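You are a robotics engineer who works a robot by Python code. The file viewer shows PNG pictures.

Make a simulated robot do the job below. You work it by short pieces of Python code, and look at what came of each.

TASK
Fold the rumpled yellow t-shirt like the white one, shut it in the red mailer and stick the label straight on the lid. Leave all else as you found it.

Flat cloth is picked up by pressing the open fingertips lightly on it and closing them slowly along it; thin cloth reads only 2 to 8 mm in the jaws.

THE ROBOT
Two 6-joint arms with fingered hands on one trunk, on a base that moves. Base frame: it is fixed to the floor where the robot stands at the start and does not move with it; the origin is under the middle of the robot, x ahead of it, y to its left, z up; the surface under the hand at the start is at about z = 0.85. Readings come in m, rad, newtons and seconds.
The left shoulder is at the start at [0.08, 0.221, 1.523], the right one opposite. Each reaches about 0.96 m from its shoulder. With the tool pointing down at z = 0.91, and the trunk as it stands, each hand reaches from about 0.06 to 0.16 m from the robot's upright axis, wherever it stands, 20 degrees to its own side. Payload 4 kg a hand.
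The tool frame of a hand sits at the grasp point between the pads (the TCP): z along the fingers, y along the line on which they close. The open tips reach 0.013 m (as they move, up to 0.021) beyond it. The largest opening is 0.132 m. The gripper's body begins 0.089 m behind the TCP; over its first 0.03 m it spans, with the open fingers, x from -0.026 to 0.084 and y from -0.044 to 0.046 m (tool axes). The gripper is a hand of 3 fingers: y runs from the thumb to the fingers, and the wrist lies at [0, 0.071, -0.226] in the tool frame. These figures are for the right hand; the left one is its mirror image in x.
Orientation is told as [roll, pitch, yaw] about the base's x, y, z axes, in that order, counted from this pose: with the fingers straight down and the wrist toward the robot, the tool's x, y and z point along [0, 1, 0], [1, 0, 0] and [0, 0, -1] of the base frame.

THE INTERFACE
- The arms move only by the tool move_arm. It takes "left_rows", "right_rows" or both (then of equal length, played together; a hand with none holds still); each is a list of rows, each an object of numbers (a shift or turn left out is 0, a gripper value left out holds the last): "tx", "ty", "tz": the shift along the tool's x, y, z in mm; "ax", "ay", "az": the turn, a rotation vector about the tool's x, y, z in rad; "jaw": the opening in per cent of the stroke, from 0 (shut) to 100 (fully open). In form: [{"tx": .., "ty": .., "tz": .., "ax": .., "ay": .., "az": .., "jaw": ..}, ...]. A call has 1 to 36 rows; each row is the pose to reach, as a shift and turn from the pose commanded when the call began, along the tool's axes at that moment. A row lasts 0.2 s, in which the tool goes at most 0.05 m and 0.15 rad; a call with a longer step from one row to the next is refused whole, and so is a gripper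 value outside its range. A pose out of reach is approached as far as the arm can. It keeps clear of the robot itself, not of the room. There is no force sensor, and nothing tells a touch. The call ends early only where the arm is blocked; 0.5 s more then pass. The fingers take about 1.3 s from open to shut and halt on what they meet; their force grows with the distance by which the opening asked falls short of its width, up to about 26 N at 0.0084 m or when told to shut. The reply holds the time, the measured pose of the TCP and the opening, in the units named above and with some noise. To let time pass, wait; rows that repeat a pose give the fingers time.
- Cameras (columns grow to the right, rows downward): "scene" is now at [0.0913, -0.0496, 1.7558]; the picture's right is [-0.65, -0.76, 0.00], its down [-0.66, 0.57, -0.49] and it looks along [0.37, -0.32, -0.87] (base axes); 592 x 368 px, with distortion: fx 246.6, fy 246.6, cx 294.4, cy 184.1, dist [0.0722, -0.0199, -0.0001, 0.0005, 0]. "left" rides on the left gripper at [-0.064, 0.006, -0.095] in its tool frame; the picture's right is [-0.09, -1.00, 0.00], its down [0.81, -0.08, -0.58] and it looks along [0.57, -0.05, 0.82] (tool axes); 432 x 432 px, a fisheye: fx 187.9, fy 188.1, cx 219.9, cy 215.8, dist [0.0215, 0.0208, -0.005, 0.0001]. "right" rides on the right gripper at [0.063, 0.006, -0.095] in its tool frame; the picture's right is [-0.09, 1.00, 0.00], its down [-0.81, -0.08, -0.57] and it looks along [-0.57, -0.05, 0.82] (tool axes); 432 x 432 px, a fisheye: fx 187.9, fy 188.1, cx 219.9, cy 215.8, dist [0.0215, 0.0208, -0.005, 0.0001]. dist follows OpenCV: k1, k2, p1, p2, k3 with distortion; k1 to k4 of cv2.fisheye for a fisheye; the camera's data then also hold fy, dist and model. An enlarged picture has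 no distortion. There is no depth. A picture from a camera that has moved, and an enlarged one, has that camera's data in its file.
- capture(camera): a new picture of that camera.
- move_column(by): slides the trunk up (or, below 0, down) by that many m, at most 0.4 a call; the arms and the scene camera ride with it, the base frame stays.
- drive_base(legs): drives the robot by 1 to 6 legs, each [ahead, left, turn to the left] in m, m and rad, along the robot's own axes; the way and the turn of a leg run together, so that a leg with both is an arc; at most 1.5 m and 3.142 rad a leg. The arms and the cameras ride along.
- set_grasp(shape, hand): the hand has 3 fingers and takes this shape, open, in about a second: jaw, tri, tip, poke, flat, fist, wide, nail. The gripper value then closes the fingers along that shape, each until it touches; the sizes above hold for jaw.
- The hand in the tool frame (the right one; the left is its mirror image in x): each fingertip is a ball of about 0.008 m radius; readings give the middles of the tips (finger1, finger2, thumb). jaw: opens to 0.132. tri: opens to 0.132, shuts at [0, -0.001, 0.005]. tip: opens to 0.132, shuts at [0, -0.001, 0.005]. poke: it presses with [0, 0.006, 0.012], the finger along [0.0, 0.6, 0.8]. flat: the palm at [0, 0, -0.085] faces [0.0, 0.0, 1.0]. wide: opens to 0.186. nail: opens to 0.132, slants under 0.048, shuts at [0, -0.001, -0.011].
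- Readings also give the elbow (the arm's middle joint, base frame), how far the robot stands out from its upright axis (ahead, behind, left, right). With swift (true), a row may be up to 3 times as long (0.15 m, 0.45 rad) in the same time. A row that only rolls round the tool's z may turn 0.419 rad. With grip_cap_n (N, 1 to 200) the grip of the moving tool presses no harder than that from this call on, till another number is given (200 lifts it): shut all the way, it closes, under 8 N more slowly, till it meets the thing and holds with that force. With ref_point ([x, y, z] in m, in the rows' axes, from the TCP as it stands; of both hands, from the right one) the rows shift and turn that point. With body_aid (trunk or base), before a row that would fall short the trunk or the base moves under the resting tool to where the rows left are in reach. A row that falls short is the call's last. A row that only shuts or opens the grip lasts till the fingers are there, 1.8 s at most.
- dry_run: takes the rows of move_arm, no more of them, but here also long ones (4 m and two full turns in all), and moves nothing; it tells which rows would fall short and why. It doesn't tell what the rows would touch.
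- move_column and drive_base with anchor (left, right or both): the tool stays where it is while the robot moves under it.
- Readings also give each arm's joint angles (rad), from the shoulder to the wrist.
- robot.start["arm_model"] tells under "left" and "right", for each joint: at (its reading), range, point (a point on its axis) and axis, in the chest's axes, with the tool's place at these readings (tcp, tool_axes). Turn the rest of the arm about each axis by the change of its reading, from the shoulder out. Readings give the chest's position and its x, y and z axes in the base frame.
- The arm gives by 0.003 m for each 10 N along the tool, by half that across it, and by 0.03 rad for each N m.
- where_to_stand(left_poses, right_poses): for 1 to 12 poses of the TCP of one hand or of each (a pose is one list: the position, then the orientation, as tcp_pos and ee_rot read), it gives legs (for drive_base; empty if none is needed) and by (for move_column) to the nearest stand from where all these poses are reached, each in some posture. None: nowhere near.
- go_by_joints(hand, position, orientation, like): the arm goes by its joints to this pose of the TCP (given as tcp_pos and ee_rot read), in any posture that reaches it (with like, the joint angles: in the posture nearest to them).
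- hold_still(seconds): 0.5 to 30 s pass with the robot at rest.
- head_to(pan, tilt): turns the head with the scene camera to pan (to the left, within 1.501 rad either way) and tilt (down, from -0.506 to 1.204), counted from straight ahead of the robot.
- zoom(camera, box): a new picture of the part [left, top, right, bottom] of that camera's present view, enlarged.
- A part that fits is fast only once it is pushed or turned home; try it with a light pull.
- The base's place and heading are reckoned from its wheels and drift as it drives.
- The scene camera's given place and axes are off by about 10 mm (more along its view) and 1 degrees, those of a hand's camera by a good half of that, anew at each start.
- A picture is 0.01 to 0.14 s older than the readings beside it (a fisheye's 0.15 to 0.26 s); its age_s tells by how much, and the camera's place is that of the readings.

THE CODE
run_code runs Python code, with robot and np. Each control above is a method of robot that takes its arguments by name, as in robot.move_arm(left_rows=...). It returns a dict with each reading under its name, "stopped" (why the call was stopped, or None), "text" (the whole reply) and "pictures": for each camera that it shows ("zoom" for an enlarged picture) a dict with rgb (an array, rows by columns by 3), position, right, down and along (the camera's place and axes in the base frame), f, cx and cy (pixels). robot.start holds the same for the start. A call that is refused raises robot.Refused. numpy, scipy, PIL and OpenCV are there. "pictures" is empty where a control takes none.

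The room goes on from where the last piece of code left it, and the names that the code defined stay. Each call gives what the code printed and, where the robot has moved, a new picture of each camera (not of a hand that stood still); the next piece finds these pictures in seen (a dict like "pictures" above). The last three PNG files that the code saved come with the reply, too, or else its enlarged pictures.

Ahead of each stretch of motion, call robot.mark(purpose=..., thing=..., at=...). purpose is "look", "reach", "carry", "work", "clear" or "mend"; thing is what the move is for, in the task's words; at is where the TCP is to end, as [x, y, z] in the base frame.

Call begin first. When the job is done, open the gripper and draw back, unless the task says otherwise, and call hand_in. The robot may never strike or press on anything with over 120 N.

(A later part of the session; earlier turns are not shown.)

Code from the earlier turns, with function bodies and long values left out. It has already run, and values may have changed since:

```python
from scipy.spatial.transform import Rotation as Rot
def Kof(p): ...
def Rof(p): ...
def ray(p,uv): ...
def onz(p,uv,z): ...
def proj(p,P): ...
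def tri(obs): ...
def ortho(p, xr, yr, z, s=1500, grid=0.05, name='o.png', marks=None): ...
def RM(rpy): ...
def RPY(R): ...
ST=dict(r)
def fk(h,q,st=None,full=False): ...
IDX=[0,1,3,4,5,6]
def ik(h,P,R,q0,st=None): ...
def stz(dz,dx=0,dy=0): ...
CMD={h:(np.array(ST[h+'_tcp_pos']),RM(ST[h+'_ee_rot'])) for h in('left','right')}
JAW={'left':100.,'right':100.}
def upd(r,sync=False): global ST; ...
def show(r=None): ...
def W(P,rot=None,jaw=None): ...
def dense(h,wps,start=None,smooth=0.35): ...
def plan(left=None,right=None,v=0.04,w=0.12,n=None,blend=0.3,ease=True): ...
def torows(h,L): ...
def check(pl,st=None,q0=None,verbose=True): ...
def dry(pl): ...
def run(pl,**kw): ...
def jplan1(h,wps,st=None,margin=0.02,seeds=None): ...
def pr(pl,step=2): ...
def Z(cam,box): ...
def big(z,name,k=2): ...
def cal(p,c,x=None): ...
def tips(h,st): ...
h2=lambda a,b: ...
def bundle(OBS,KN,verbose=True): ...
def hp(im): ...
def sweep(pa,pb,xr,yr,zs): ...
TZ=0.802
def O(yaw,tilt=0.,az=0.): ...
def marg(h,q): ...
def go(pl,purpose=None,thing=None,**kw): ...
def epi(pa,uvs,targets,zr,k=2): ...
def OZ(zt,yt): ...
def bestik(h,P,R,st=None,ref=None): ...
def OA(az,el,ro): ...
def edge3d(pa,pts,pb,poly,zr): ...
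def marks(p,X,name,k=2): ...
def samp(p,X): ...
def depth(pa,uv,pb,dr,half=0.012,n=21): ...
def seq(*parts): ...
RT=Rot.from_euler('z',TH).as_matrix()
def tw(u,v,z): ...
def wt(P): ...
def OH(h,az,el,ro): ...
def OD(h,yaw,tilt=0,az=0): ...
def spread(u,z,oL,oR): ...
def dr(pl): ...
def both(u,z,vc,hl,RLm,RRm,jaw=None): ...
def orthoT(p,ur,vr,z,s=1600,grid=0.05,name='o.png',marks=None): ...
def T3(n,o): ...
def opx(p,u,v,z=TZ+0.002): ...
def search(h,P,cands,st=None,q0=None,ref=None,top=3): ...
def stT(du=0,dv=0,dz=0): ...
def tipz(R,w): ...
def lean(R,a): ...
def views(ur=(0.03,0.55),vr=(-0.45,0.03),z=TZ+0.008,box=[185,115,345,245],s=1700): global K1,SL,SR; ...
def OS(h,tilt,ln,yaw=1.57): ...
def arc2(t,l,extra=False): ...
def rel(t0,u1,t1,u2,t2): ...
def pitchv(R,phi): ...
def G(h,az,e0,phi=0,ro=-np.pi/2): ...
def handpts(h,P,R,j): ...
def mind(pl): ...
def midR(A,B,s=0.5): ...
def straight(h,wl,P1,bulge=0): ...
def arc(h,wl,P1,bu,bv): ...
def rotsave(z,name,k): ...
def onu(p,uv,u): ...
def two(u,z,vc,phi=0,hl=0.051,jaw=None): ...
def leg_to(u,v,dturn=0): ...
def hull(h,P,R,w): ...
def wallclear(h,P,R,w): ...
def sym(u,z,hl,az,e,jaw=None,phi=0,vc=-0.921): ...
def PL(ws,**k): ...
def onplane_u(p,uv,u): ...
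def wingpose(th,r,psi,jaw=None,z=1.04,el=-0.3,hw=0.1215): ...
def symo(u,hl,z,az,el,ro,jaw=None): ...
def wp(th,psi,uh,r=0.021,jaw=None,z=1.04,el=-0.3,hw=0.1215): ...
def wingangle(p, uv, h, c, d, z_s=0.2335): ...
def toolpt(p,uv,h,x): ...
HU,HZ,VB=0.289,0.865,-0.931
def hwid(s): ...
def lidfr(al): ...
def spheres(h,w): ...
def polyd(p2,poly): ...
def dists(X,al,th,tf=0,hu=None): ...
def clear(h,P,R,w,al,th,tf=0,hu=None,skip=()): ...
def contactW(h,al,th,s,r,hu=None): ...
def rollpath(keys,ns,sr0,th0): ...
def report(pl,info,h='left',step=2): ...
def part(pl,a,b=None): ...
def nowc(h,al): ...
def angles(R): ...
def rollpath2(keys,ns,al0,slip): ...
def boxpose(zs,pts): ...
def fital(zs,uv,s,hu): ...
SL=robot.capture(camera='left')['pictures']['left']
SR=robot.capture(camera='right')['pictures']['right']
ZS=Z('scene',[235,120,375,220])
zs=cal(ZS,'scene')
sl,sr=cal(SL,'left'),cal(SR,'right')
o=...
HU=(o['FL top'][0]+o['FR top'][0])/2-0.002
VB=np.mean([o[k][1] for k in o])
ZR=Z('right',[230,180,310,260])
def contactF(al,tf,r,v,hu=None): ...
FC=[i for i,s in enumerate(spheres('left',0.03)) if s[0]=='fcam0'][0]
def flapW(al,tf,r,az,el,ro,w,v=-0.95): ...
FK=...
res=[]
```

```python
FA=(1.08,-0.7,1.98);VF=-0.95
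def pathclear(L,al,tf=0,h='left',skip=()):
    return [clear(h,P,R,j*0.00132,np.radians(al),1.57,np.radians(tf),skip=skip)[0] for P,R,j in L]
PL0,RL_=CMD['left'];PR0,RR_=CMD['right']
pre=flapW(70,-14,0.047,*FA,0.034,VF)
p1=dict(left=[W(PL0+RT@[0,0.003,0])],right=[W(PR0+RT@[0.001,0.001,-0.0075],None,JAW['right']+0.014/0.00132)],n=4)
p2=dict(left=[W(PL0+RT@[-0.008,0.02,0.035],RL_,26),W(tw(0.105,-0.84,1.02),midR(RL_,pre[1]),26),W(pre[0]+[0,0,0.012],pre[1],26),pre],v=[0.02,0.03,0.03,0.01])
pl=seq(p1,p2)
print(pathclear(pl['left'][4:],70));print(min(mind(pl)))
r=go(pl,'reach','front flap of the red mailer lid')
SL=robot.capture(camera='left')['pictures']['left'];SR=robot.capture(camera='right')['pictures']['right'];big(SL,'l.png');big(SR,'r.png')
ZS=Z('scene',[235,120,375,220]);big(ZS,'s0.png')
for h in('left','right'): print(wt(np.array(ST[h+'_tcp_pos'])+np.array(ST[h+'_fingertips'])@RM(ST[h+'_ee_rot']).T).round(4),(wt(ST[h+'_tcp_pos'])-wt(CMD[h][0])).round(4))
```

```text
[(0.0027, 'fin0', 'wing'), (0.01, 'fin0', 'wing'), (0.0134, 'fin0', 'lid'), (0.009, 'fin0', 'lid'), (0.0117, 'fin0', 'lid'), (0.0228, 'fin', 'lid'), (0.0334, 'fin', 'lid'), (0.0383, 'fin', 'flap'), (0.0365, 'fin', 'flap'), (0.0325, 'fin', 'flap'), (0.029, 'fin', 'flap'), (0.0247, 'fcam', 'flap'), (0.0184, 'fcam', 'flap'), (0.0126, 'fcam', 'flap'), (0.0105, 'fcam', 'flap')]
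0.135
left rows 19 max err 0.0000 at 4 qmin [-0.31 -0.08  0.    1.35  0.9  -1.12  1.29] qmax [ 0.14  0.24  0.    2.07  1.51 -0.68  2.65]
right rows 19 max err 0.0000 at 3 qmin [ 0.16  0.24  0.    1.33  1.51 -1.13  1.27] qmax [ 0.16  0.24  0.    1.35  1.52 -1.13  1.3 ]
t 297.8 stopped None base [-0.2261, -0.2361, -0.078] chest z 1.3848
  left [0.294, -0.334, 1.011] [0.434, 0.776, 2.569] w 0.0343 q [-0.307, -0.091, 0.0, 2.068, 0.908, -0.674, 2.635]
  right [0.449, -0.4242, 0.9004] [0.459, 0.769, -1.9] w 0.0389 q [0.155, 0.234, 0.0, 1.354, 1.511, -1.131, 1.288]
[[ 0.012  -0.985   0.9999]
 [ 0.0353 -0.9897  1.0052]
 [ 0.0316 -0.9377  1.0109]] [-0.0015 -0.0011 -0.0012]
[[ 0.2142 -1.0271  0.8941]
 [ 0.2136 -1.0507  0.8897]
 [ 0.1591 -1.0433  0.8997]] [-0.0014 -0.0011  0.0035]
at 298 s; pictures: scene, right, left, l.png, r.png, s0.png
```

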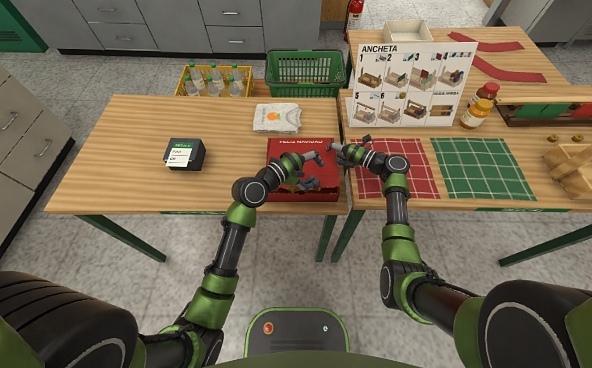

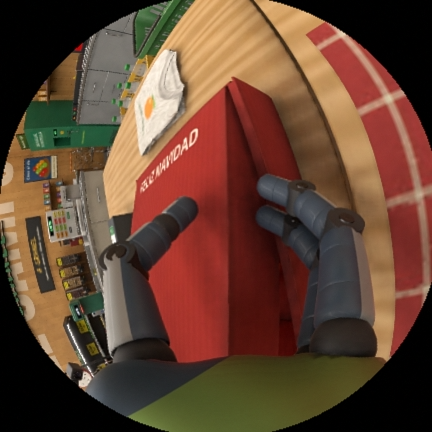

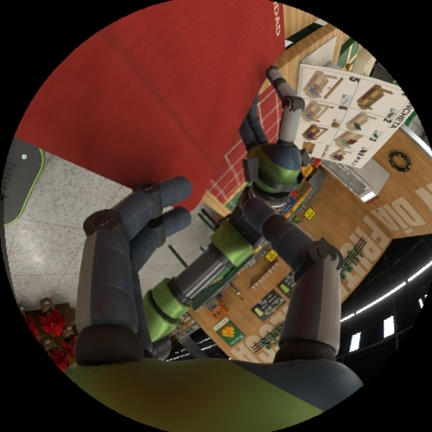

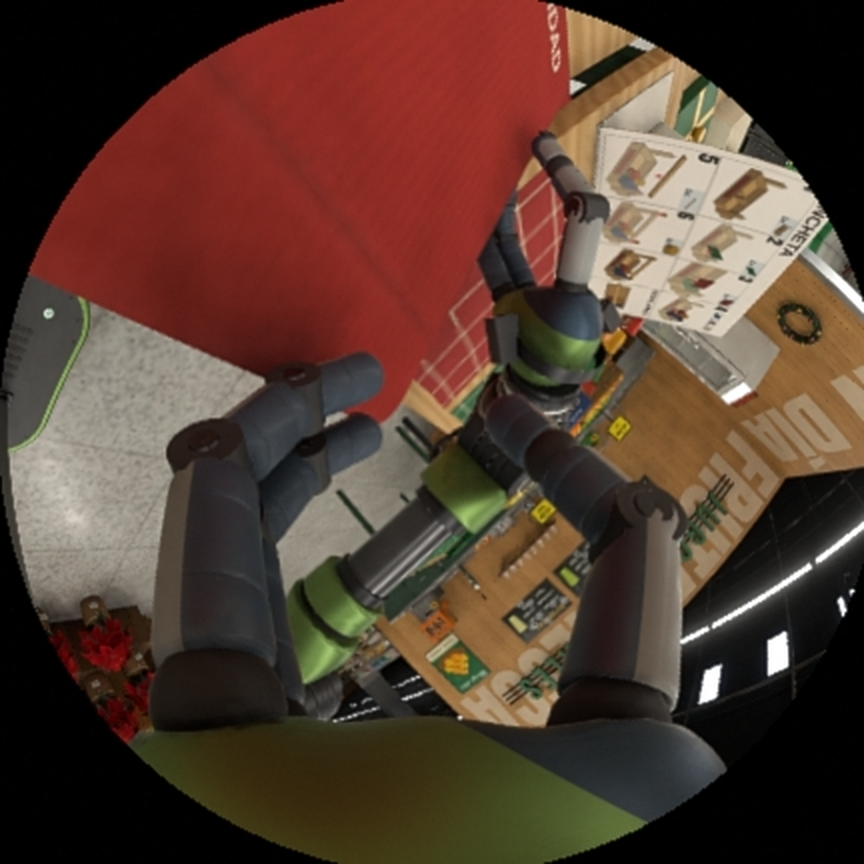

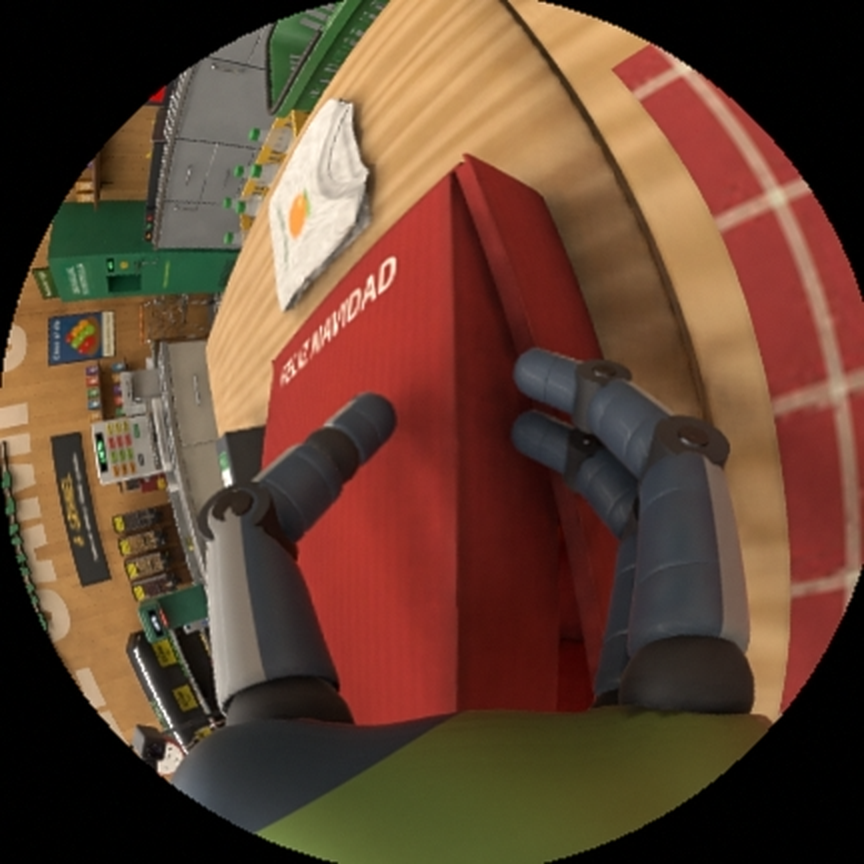

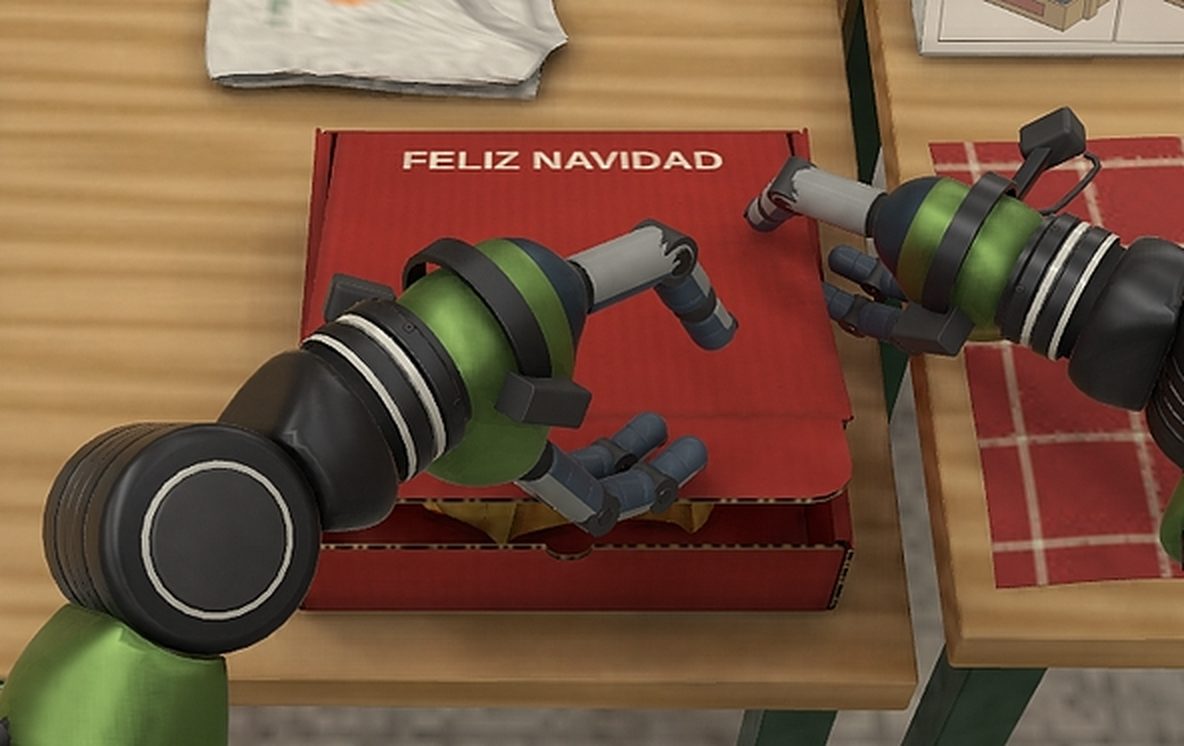

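```python
R0=np.array([[0,1,0],[1,0,0],[0,0,-1.]])
def tips(h): return wt(np.array(ST[h+'_tcp_pos'])+np.array(ST[h+'_fingertips'])@RM(ST[h+'_ee_rot']).T).round(4)
for h in('left','right'): print(tips(h),Rot.from_matrix(RM(ST[h+'_ee_rot'])@CMD[h][1].T).as_rotvec().round(3))
zs=cal(ZS,'scene');print(fital(zs,(851,420),0.26,HU),fital(zs,(760,500),0.316,HU))
FK=[(71,0,0.046),(71.2,20,0.0425),(71.4,40,0.039),(71.6,60,0.036),(72,80,0.033),(72.5,100,0.031)]
plF=plan(left=[flapW(a,t,r_,*FA,0.034,VF) for a,t,r_ in FK],v=0.005,blend=0.1)
for a,t,r_ in FK:
    P,R,j=flapW(a,t,r_,*FA,0.034,VF);print(a,t,clear('left',P,R,0.034,np.radians(a),1.57,np.radians(t),skip=[('fcam0','flap')])[:2])
check(plF);print(dr(plF))
```

```text
[[ 0.0207 -0.951   0.9873]
 [ 0.0041 -0.9673  0.9942]
 [ 0.0443 -0.9759  1.0268]] [ 0.005 -0.001  0.   ]
[[ 0.1954 -1.0643  0.8813]
 [ 0.1762 -1.0514  0.8753]
 [ 0.1946 -1.0189  0.9169]] [0.001 0.001 0.003]
(np.float64(71.3), np.float64(-1.0452)) (np.float64(71.1), np.float64(-0.9999))
71 0 [(-0.0005, 'fcam', 'flap'), (-0.0, 'fcam', 'flap')]
71.2 20 [(0.0013, 'fcam', 'flap'), (0.0034, 'fcam', 'flap')]
71.4 40 [(0.0027, 'fcam', 'flap'), (0.0064, 'fcam', 'flap')]
71.6 60 [(0.0038, 'fcam', 'flap'), (0.0084, 'fcam', 'flap')]
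72 80 [(0.0042, 'fcam', 'flap'), (0.0046, 'th0', 'flap')]
72.5 100 [(0.0022, 'th0', 'lid'), (0.0039, 'th0', 'flap')]
left rows 20 max err 0.0000 at 1 qmin [-0.31 -0.12  0.    1.82  0.92 -0.67  2.29] qmax [-0.29 -0.07  0.    2.05  1.2  -0.58  2.63]
every row is in reach
left
at 298 s; pictures: scene
```

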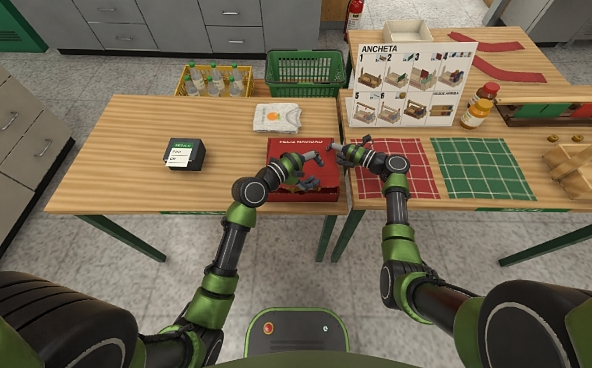

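```python
r=go(part(plF,0,11),'work','front flap of the red mailer lid')
SL=robot.capture(camera='left')['pictures']['left'];SR=robot.capture(camera='right')['pictures']['right'];big(SL,'l.png');big(SR,'r.png')
ZS=Z('scene',[235,120,375,220]);big(ZS,'s0.png');print(tips('left'),tips('right'))
```

```text
left rows 11 max err 0.0000 at 1 qmin [-0.31 -0.12  0.    1.96  0.92 -0.67  2.45] qmax [-0.3  -0.08  0.    2.05  1.07 -0.6   2.63]
t 300.6 stopped None base [-0.2261, -0.2361, -0.078] chest z 1.3848
  left [0.286, -0.3331, 0.9659] [0.437, 0.774, 2.569] w 0.0342 q [-0.312, -0.136, 0.0, 1.979, 1.051, -0.595, 2.457]
  right [0.4499, -0.4236, 0.9019] [0.459, 0.769, -1.9] w 0.0389 q [0.155, 0.236, 0.0, 1.356, 1.511, -1.131, 1.29]
[[ 0.0122 -0.9509  0.9421]
 [-0.004  -0.967   0.9491]
 [ 0.0362 -0.9757  0.9817]] [[ 0.1963 -1.0637  0.8828]
 [ 0.1771 -1.0516  0.8758]
 [ 0.1955 -1.0183  0.9184]]
at 301 s; pictures: scene, left, l.png, r.png, s0.png
```

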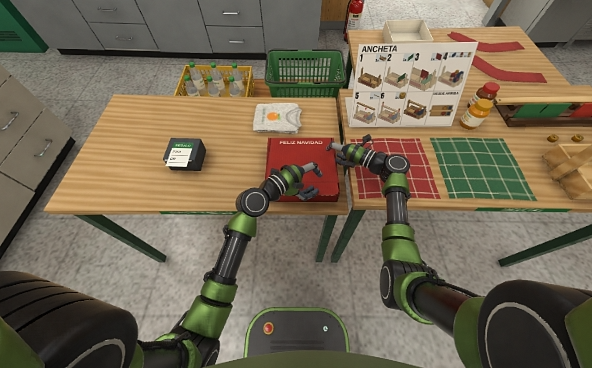

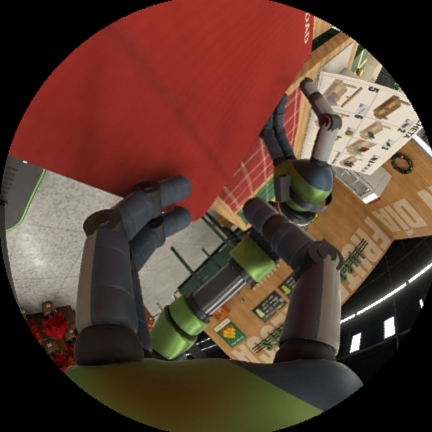

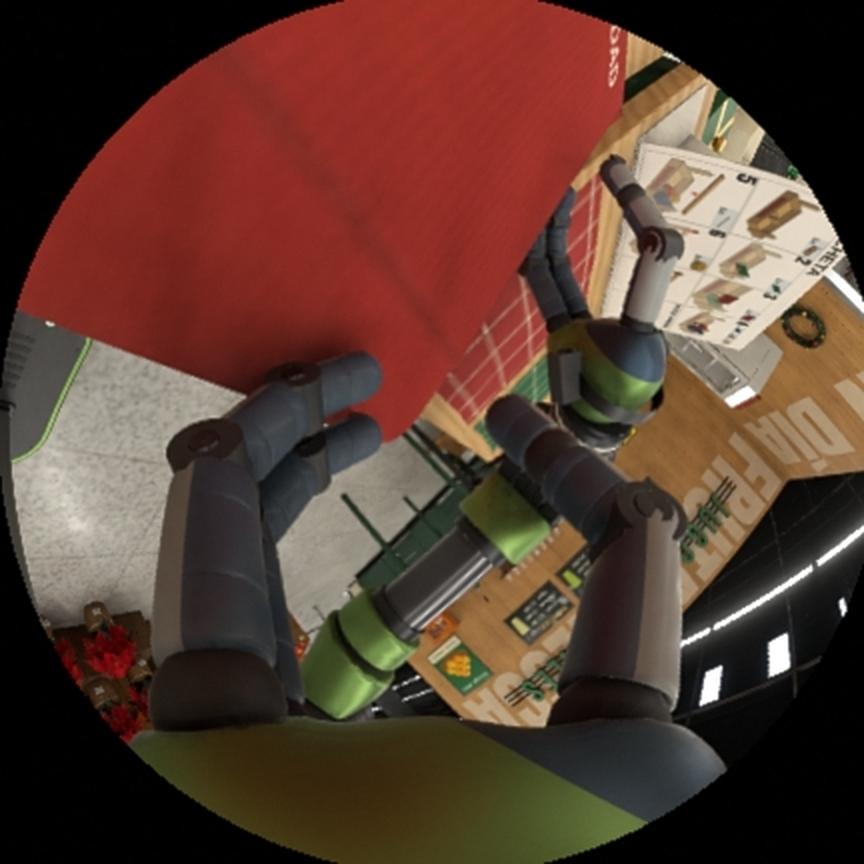

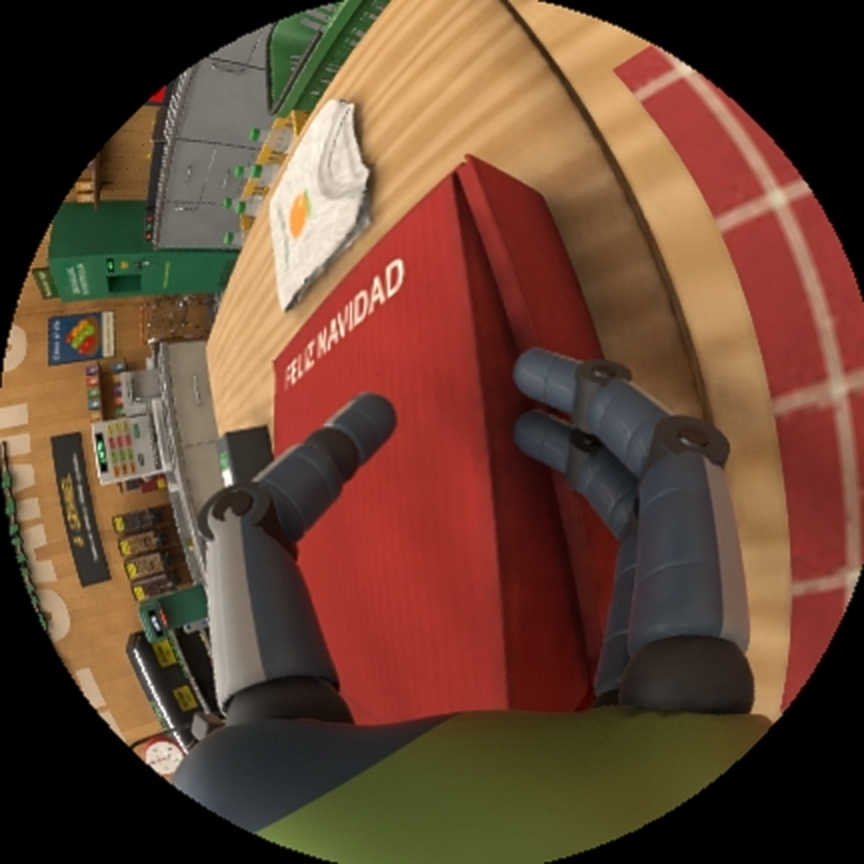

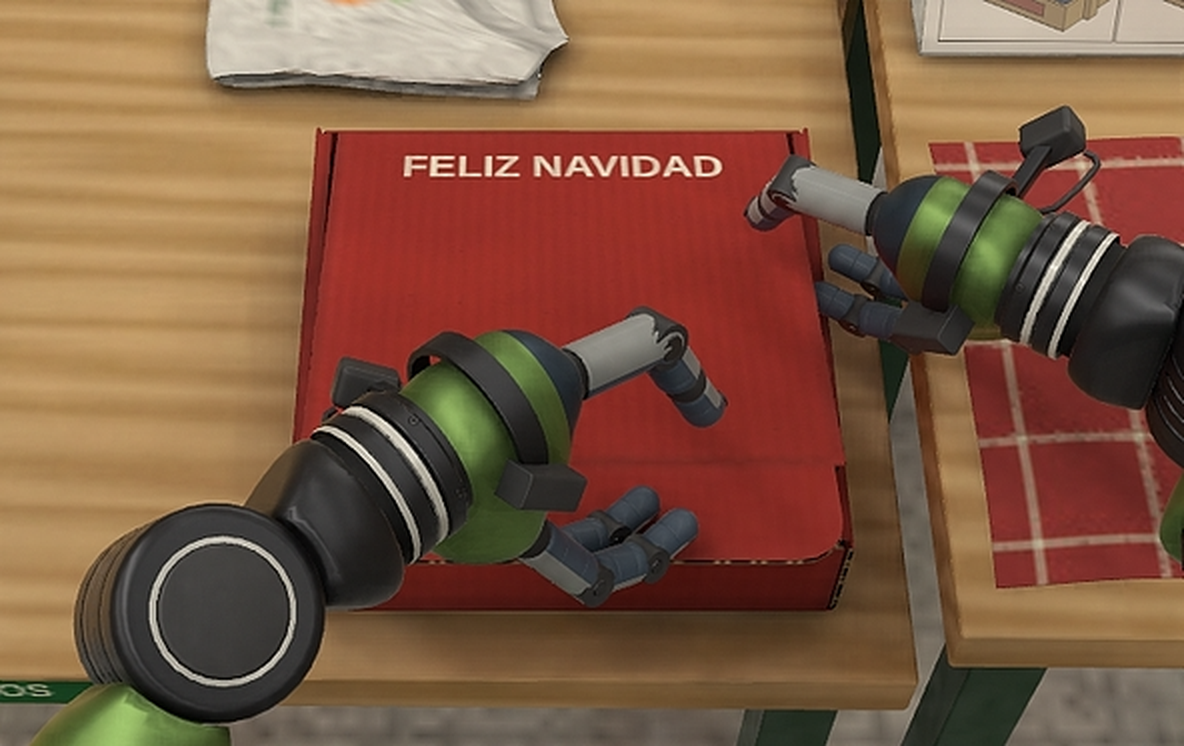

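```python
zs=cal(ZS,'scene');print(fital(zs,(845,465),0.26,HU),fital(zs,(760,562),0.316,HU))
def bytip(h,i,X,ang,w):
    R=OH(h,*ang) if len(ang)==3 and np.ndim(ang)==1 else ang
    return W(tw(*X)-R@spheres(h,w)[i][1],R,w/0.00132)
def alpha_contact(P,R,w,h='left',a0=80):
    for a in np.arange(a0,55,-0.25):
        if min(c[0] for c in clear(h,P,R,w,np.radians(a),1.57,0) if c[2]=='flap' and c[1][0]=='f')>0 and a<a0: pass
    return None
for X in((-0.028,VF,0.945),(-0.028,VF,0.911),(0.003,VF,0.912)):
    P,R,j=bytip('left',FC,X,FA,0.034);print(X,clear('left',P,R,0.034,np.radians(78),1.57,0)[:2])
for z in(0.962,0.965,0.968):
    P,R,j=bytip('left',FC,(0.016,VF,z),FA,0.034);print(z,clear('left',P,R,0.034,np.radians(68.5),1.57,0)[:2])
for ang in((0.85,-0.6,1.68),(0.95,-0.65,1.7),(1.3,-0.6,1.68),(1.35,-0.7,1.7)):
    P,R,j=bytip('right',FC,(0.102,VB-0.1325,0.873),ang,0.08);q,e=ik('right',P,R,ST['right_joint angles'])
    print(ang,round(e,3),q[IDX].round(2),(wt(P+R@spheres('right',0.08)[0][1])-[0,VB,0]).round(4),[c for c in clear('right',P,R,0.08,np.radians(68.5),1.54,0)][:6])
```

```text
(np.float64(77.2), np.float64(-1.0454)) (np.float64(77.8), np.float64(-1.0028))
(-0.028, -0.95, 0.945) [(0.0143, 'fcam0', 'flap'), (0.0184, 'fcam', 'flap')]
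(-0.028, -0.95, 0.911) [(0.0102, 'th0', 'flap'), (0.0161, 'th', 'flap')]
(0.003, -0.95, 0.912) [(-0.0002, 'fcam', 'flap'), (0.0018, 'fcam', 'flap')]
0.962 [(0.0012, 'fcam', 'flap'), (0.0022, 'fcam', 'flap')]
0.965 [(-0.0006, 'fcam', 'flap'), (-0.0005, 'fcam', 'flap')]
0.968 [(-0.0033, 'fcam', 'flap'), (-0.0031, 'fcam', 'flap')]
(0.85, -0.6, 1.68) 0.0 [ 0.18  0.01  1.59  1.66 -0.96  1.64] [ 0.0851 -0.1156  0.8752] [(0.0, 'fcam0', 'box'), (0.0016, 'fcam', 'box'), (0.0034, 'fin', 'wing'), (0.0037, 'fin', 'wing'), (0.0044, 'fin', 'box'), (0.0051, 'fcam0', 'wing')]
(0.95, -0.65, 1.7) 0.0 [ 0.19  0.06  1.56  1.59 -1.06  1.72] [ 0.0837 -0.1171  0.8755] [(0.0, 'fcam0', 'box'), (0.002, 'fcam', 'box'), (0.0031, 'fin', 'wing'), (0.0037, 'fin', 'wing'), (0.0045, 'fin', 'box'), (0.0051, 'fcam0', 'wing')]
(1.3, -0.6, 1.68) 0.0 [ 0.25  0.25  1.29  1.67 -1.48  1.63] [ 0.0794 -0.1247  0.8752] [(0.0, 'fcam0', 'box'), (0.0021, 'fcam', 'box'), (0.0022, 'fin0', 'box'), (0.0034, 'fin', 'box'), (0.0049, 'th0', 'lid'), (0.0051, 'fcam0', 'wing')]
(1.35, -0.7, 1.7) 0.0 [ 0.23  0.27  1.32  1.56 -1.49  1.7 ] [ 0.0792 -0.1253  0.8754] [(-0.0002, 'th0', 'lid'), (0.0, 'fcam0', 'box'), (0.0024, 'fin0', 'box'), (0.0027, 'fcam', 'box'), (0.0043, 'fin', 'box'), (0.0044, 'th', 'lid')]
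at 301 s; pictures: none, as the robot has not moved
```

```python
wR=JAW['right']*0.00132;XR=wt(CMD['right'][0]+CMD['right'][1]@spheres('right',wR)[0][1]);print(XR,wR)
Lh=[bytip('left',FC,X,FA,0.034) for X in((-0.026,VF,0.947),(-0.026,VF,0.911),(0.004,VF,0.910))]
Rh=[bytip('right',0,XR,CMD['right'][1],w) for w in(wR+0.007,wR+0.014,wR+0.02)]
pl=seq(dict(left=Lh,right=Rh,v=0.014,blend=0.2),dict(left=[bytip('left',FC,(0.016,VF,0.9645),FA,0.034)],v=0.009))
r=go(pl,'mend','lid of the red mailer')
SL=robot.capture(camera='left')['pictures']['left'];SR=robot.capture(camera='right')['pictures']['right'];big(SL,'l.png');big(SR,'r.png')
ZS=Z('scene',[235,120,375,220]);big(ZS,'s0.png');print(tips('left'),tips('right'))
```

```text
[ 0.1778 -1.0508  0.8707] 0.039
left rows 19 max err 0.0000 at 9 qmin [-0.35 -0.23  0.    1.9   0.99 -0.63  2.29] qmax [-0.31 -0.11  0.    2.05  1.19 -0.52  2.54]
right rows 19 max err 0.0000 at 0 qmin [ 0.14  0.25  0.    1.31  1.51 -1.13  1.26] qmax [ 0.15  0.25  0.    1.33  1.52 -1.11  1.29]
t 305.1 stopped None base [-0.2261, -0.2362, -0.078] chest z 1.3848
  left [0.2892, -0.3331, 0.9879] [0.435, 0.777, 2.569] w 0.0338 q [-0.309, -0.12, 0.0, 2.028, 0.979, -0.632, 2.545]
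  right [0.4523, -0.4194, 0.909] [0.461, 0.763, -1.898] w 0.0591 q [0.14, 0.236, 0.0, 1.381, 1.491, -1.117, 1.318]
[[ 0.0157 -0.9504  0.9625]
 [-0.0015 -0.9657  0.9699]
 [ 0.0394 -0.9754  1.0037]] [[ 0.196  -1.0657  0.8842]
 [ 0.1769 -1.0546  0.8755]
 [ 0.2006 -1.008   0.932 ]]
at 305 s; pictures: scene, right, left, l.png, r.png, s0.png
```

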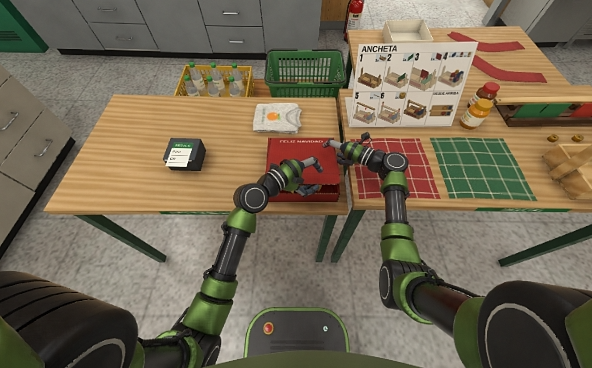

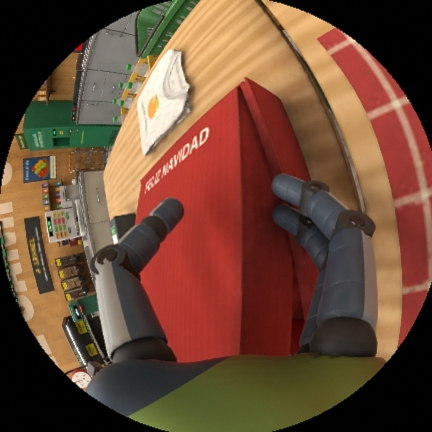

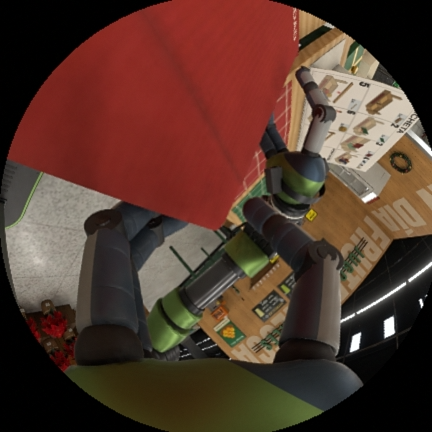

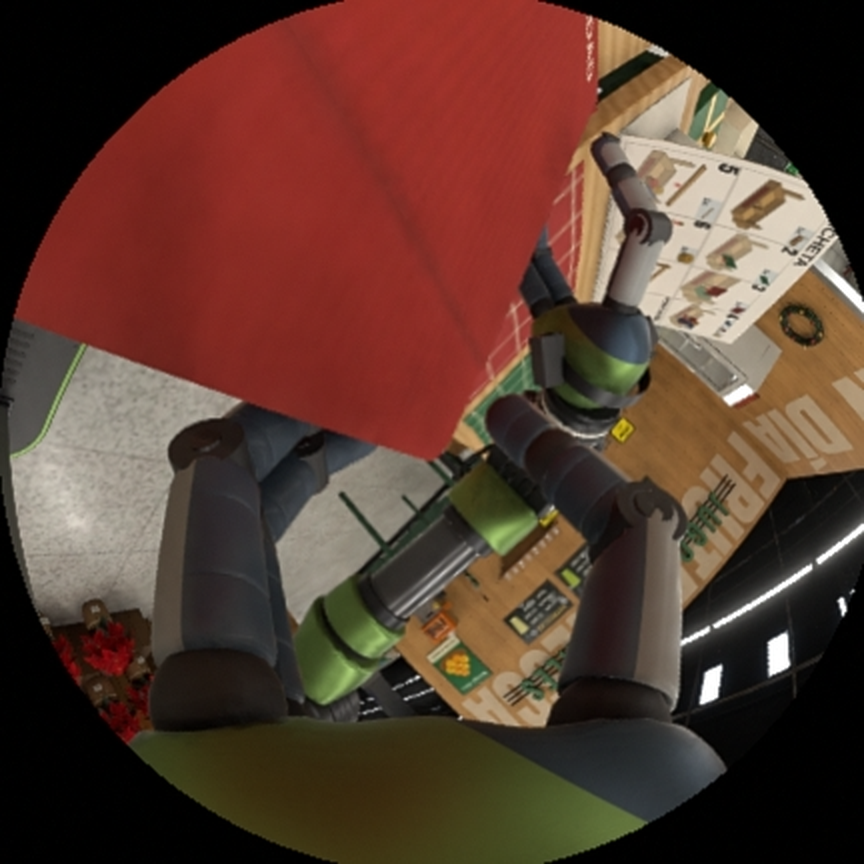

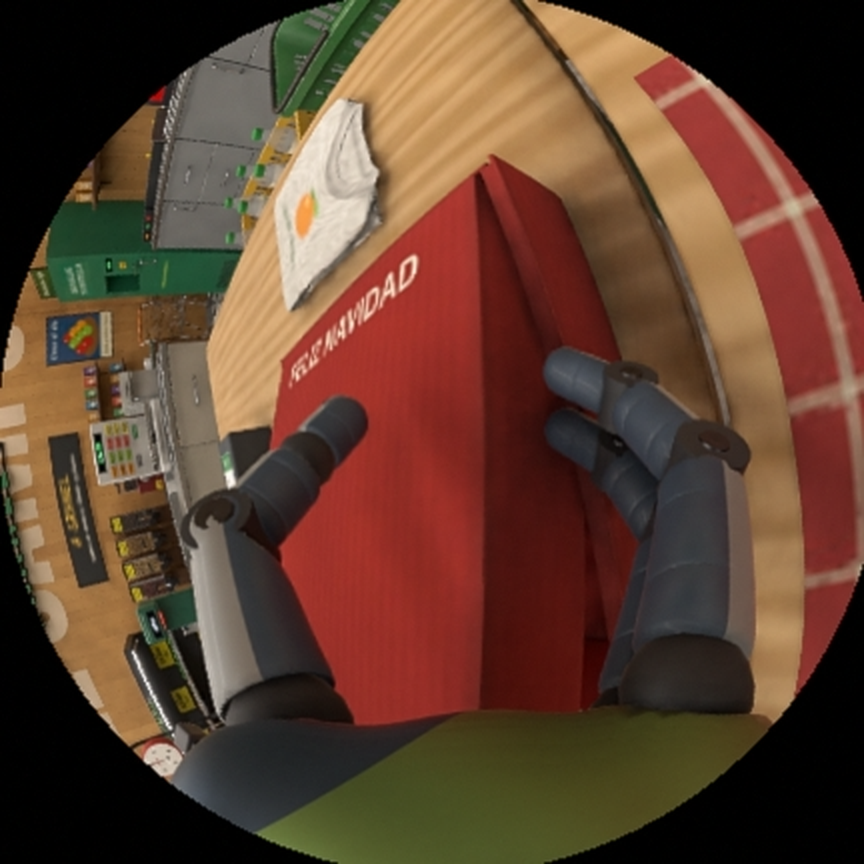

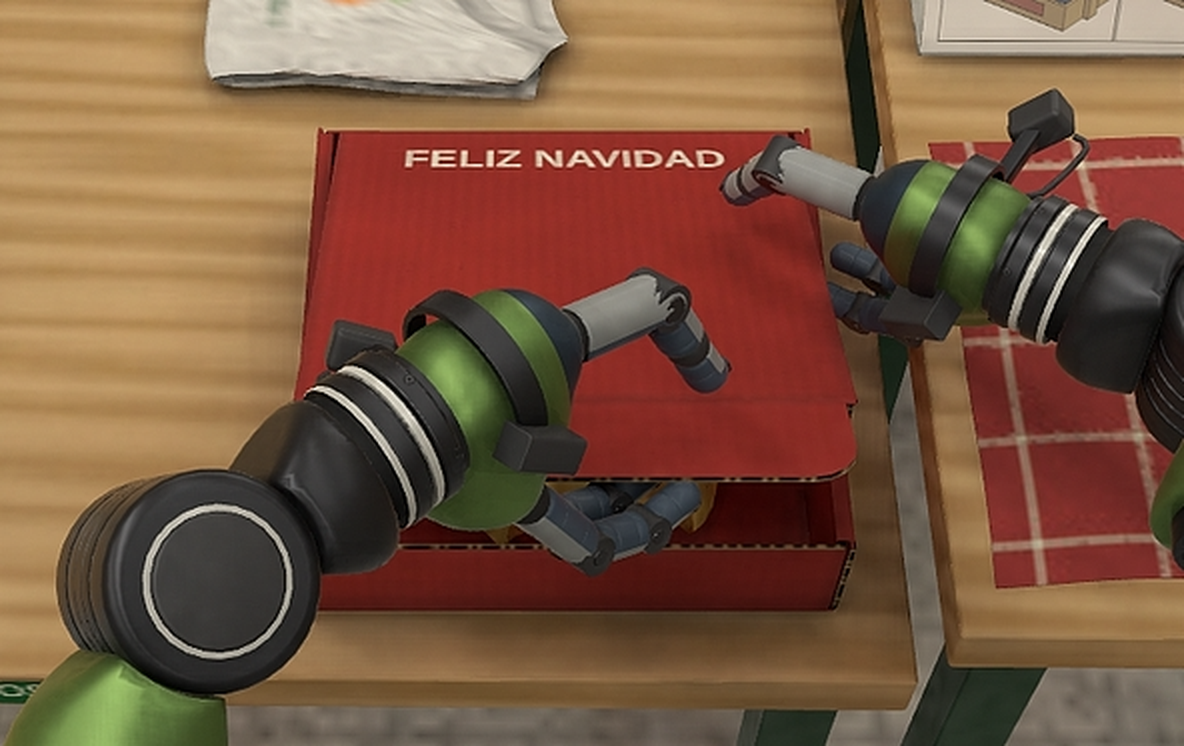

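```python
zs=cal(ZS,'scene');print(fital(zs,(857,403),0.26,HU),fital(zs,(760,480),0.316,HU))
VB=-0.9225;OS1=(0.95,-0.65,1.69);OFFV=0.002
Rc=CMD['right'][1]
ws=[bytip('right',0,XR+[-0.004,-0.008,0.010],Rc,0.062),bytip('right',FC,(0.11,VB-0.156,0.886),midR(Rc,OH('right',*OS1),0.8),0.085),bytip('right',FC,(0.096,VB-0.152,0.876),OS1,0.088)]
pl=seq(dict(right=ws,v=[0.008,0.02,0.012],w=0.1),dict(right=[bytip('right',FC,(0.096,VB-0.1315+OFFV,0.8755),OS1,0.088)],v=0.008),dict(right=[bytip('right',FC,(0.096,VB-0.1315+OFFV,0.8705),OS1,0.088)],n=2))
print(pathclear(pl['right'],69,h='right'));print(min(np.linalg.norm(handpts('left',*CMD['left'],26)[:,None]-handpts('right',*b)[None],axis=2).min() for b in pl['right']))
r=go(pl,'reach','right wing of the red mailer lid')
SL=robot.capture(camera='left')['pictures']['left'];SR=robot.capture(camera='right')['pictures']['right'];big(SR,'r.png')
ZR=Z('right',[260,140,400,280]);big(ZR,'l.png')
ZS=Z('scene',[235,120,375,220]);big(ZS,'s0.png');print(tips('left'),tips('right'))
```

```text
(np.float64(69.3), np.float64(-1.0471)) (np.float64(69.2), np.float64(-0.9994))
[(-0.0031, 'fin0', 'wing'), (0.0001, 'fin0', 'wing'), (0.004, 'fin0', 'wing'), (0.0067, 'fin0', 'wing'), (0.0087, 'fin0', 'wing'), (0.0103, 'fin0', 'wing'), (0.0104, 'fin0', 'wing'), (0.007, 'fin0', 'box'), (0.0054, 'fin0', 'box'), (0.0052, 'fin0', 'box'), (0.0051, 'fin0', 'box'), (0.0028, 'fcam0', 'box'), (0.0009, 'fin', 'wing'), (0.0008, 'fin', 'wing'), (-0.0, 'fcam0', 'box'), (-0.0025, 'fcam0', 'box')]
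0.0911350924628783
right rows 16 max err 0.0000 at 0 qmin [ 0.14  0.05  0.    1.34  1.5  -1.13  1.29] qmax [ 0.24  0.25  0.    1.6   1.59 -1.05  1.73]
t 309.0 stopped None base [-0.2262, -0.2362, -0.078] chest z 1.3848
  left [0.2894, -0.3333, 0.9877] [0.435, 0.776, 2.568] w 0.0341 q [-0.309, -0.12, 0.0, 2.028, 0.979, -0.632, 2.545]
  right [0.3693, -0.4041, 0.9165] [-0.153, 0.909, -2.464] w 0.085 q [0.188, 0.035, 0.0, 1.613, 1.578, -1.061, 1.726]
[[ 0.0159 -0.9506  0.9623]
 [-0.0005 -0.9663  0.9703]
 [ 0.0396 -0.9756  1.0035]] [[ 0.0965 -1.0525  0.8737]
 [ 0.0772 -1.0389  0.8746]
 [ 0.1327 -1.0037  0.956 ]]
at 309 s; pictures: scene, right, r.png, l.png, s0.png
```

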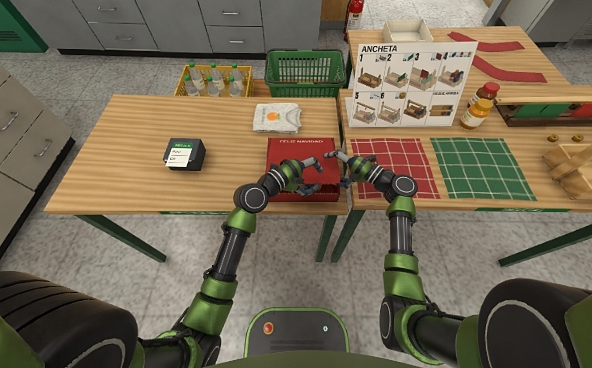

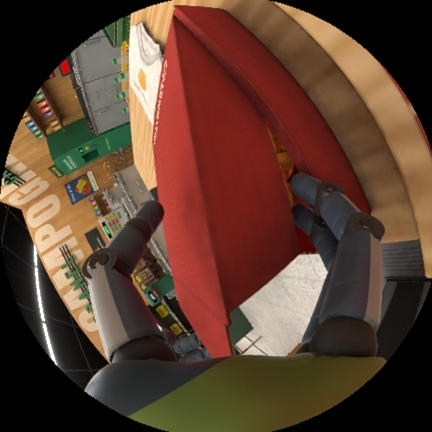

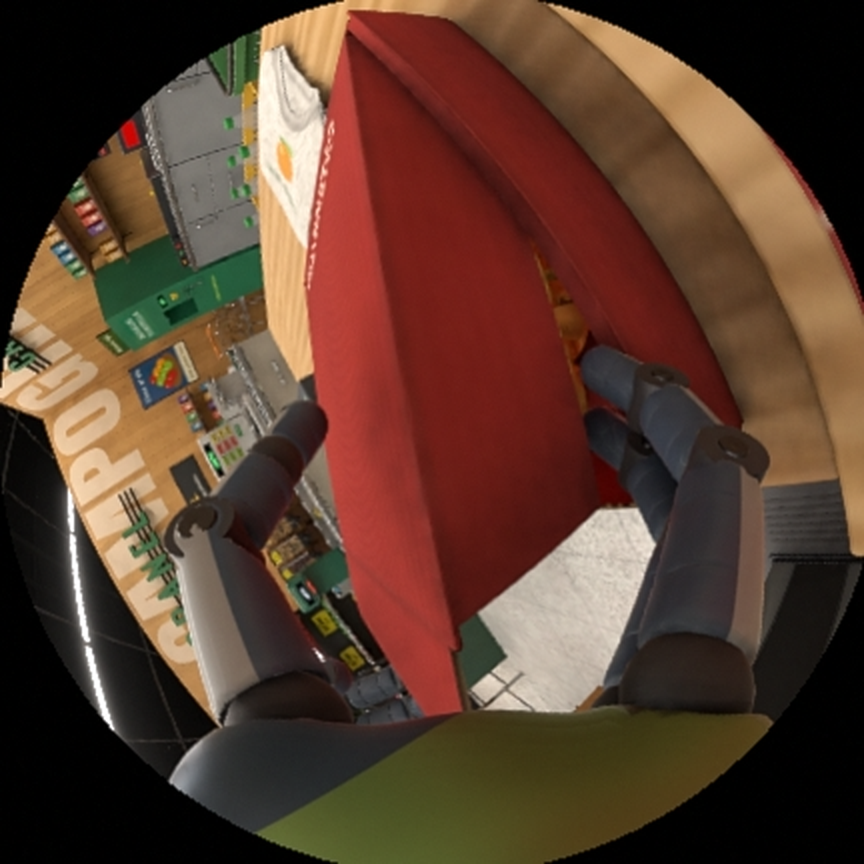

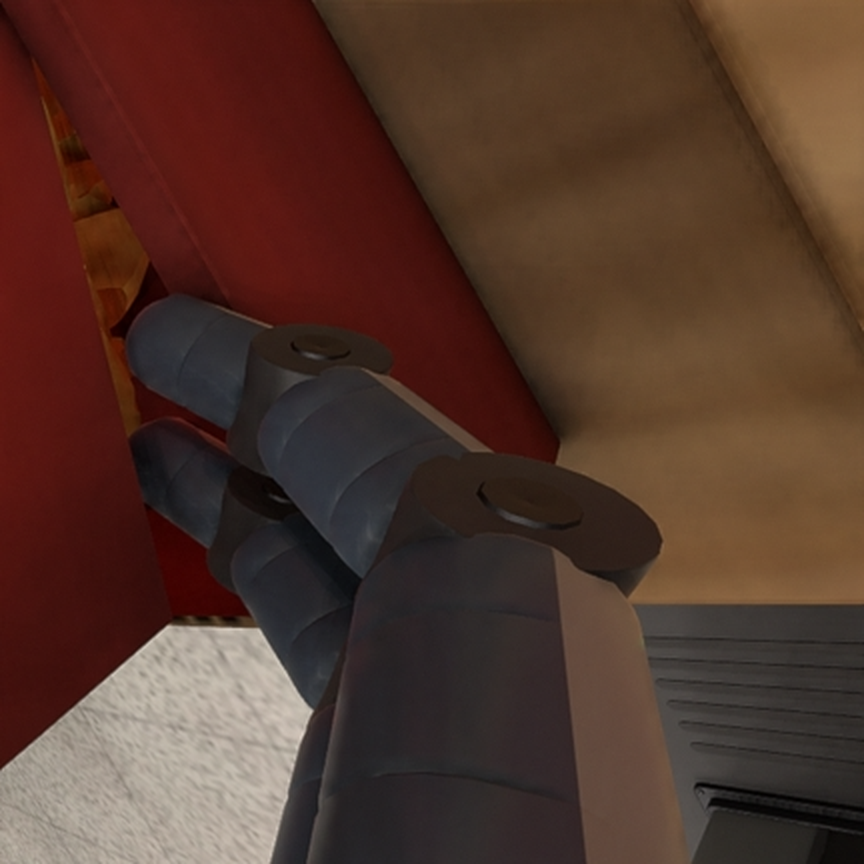

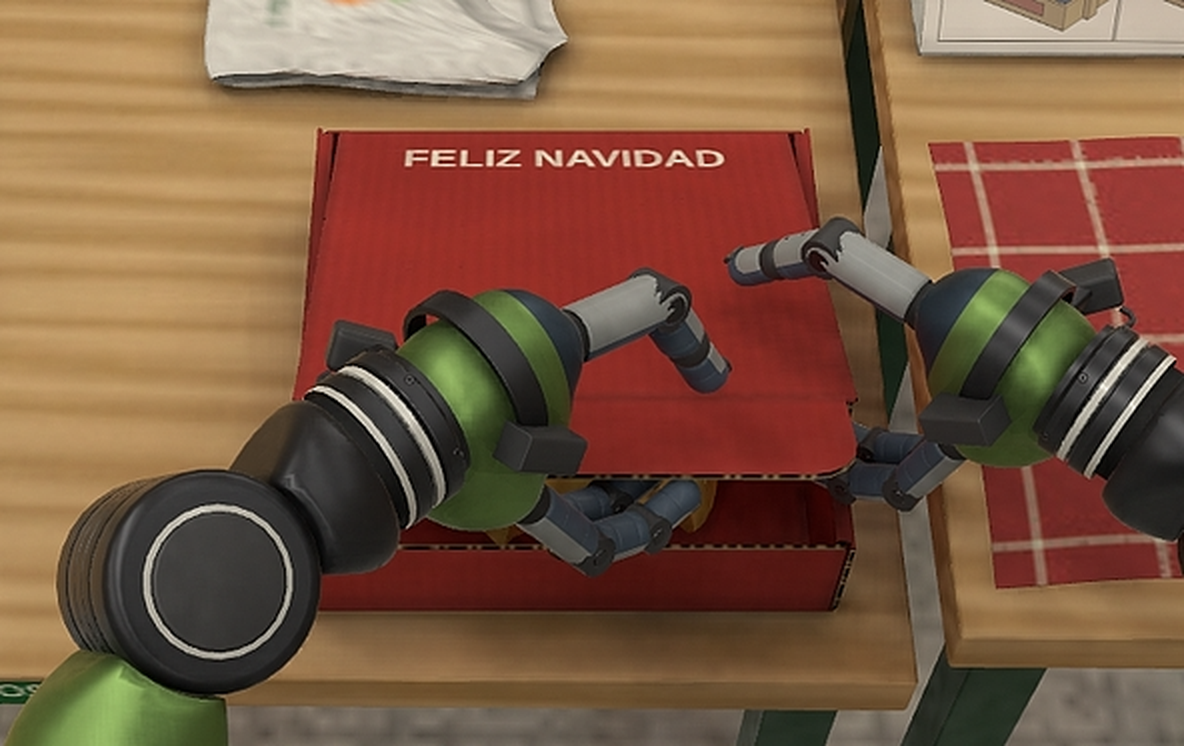

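```python
FK=[(69.5,0,0.046),(69.7,20,0.0425),(69.8,40,0.039),(70,55,0.0365)]
ws=[bytip('left',FC,X,FA,0.034) for X in((-0.013,VF,0.957),(-0.013,VF,1.003),(0.021,VF,0.999))]
pl=seq(dict(left=ws,v=0.015,blend=0.2),dict(left=[flapW(a,t,r_,*FA,0.034,VF) for a,t,r_ in FK],v=0.006,blend=0.1))
print(pathclear(pl['left'][:10],69))
r=go(pl,'work','front flap of the red mailer lid')
SL=robot.capture(camera='left')['pictures']['left'];SR=robot.capture(camera='right')['pictures']['right'];big(SL,'l.png');big(SR,'r.png')
ZS=Z('scene',[235,120,375,220]);big(ZS,'s0.png');print(tips('left'),tips('right'))
```

```text
[(-0.0007, 'fcam', 'flap'), (0.0054, 'fcam', 'flap'), (0.012, 'th0', 'flap'), (0.0108, 'fcam0', 'flap'), (0.0089, 'fcam0', 'flap'), (0.0161, 'fcam0', 'flap'), (0.017, 'fcam0', 'flap'), (0.0134, 'fcam0', 'flap'), (0.0145, 'fcam', 'flap'), (0.0153, 'fcam', 'flap')]
left rows 23 max err 0.0000 at 4 qmin [-0.33 -0.18  0.    1.94  0.85 -0.7   2.43] qmax [-0.3  -0.07  0.    2.16  1.08 -0.6   2.71]
t 314.3 stopped None base [-0.2262, -0.2361, -0.078] chest z 1.3846
  left [0.2915, -0.3335, 0.9678] [0.436, 0.773, 2.571] w 0.0342 q [-0.307, -0.122, 0.0, 1.97, 1.045, -0.604, 2.464]
  right [0.3693, -0.4025, 0.9182] [-0.14, 0.917, -2.452] w 0.0874 q [0.187, 0.035, 0.0, 1.607, 1.588, -1.061, 1.709]
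[[ 0.0201 -0.9514  0.9467]
 [ 0.0015 -0.9664  0.9505]
 [ 0.0418 -0.9756  0.9835]] [[ 0.0968 -1.0518  0.8748]
 [ 0.0744 -1.0392  0.8719]
 [ 0.1321 -1.002   0.958 ]]
at 315 s; pictures: scene, left, l.png, r.png, s0.png
```

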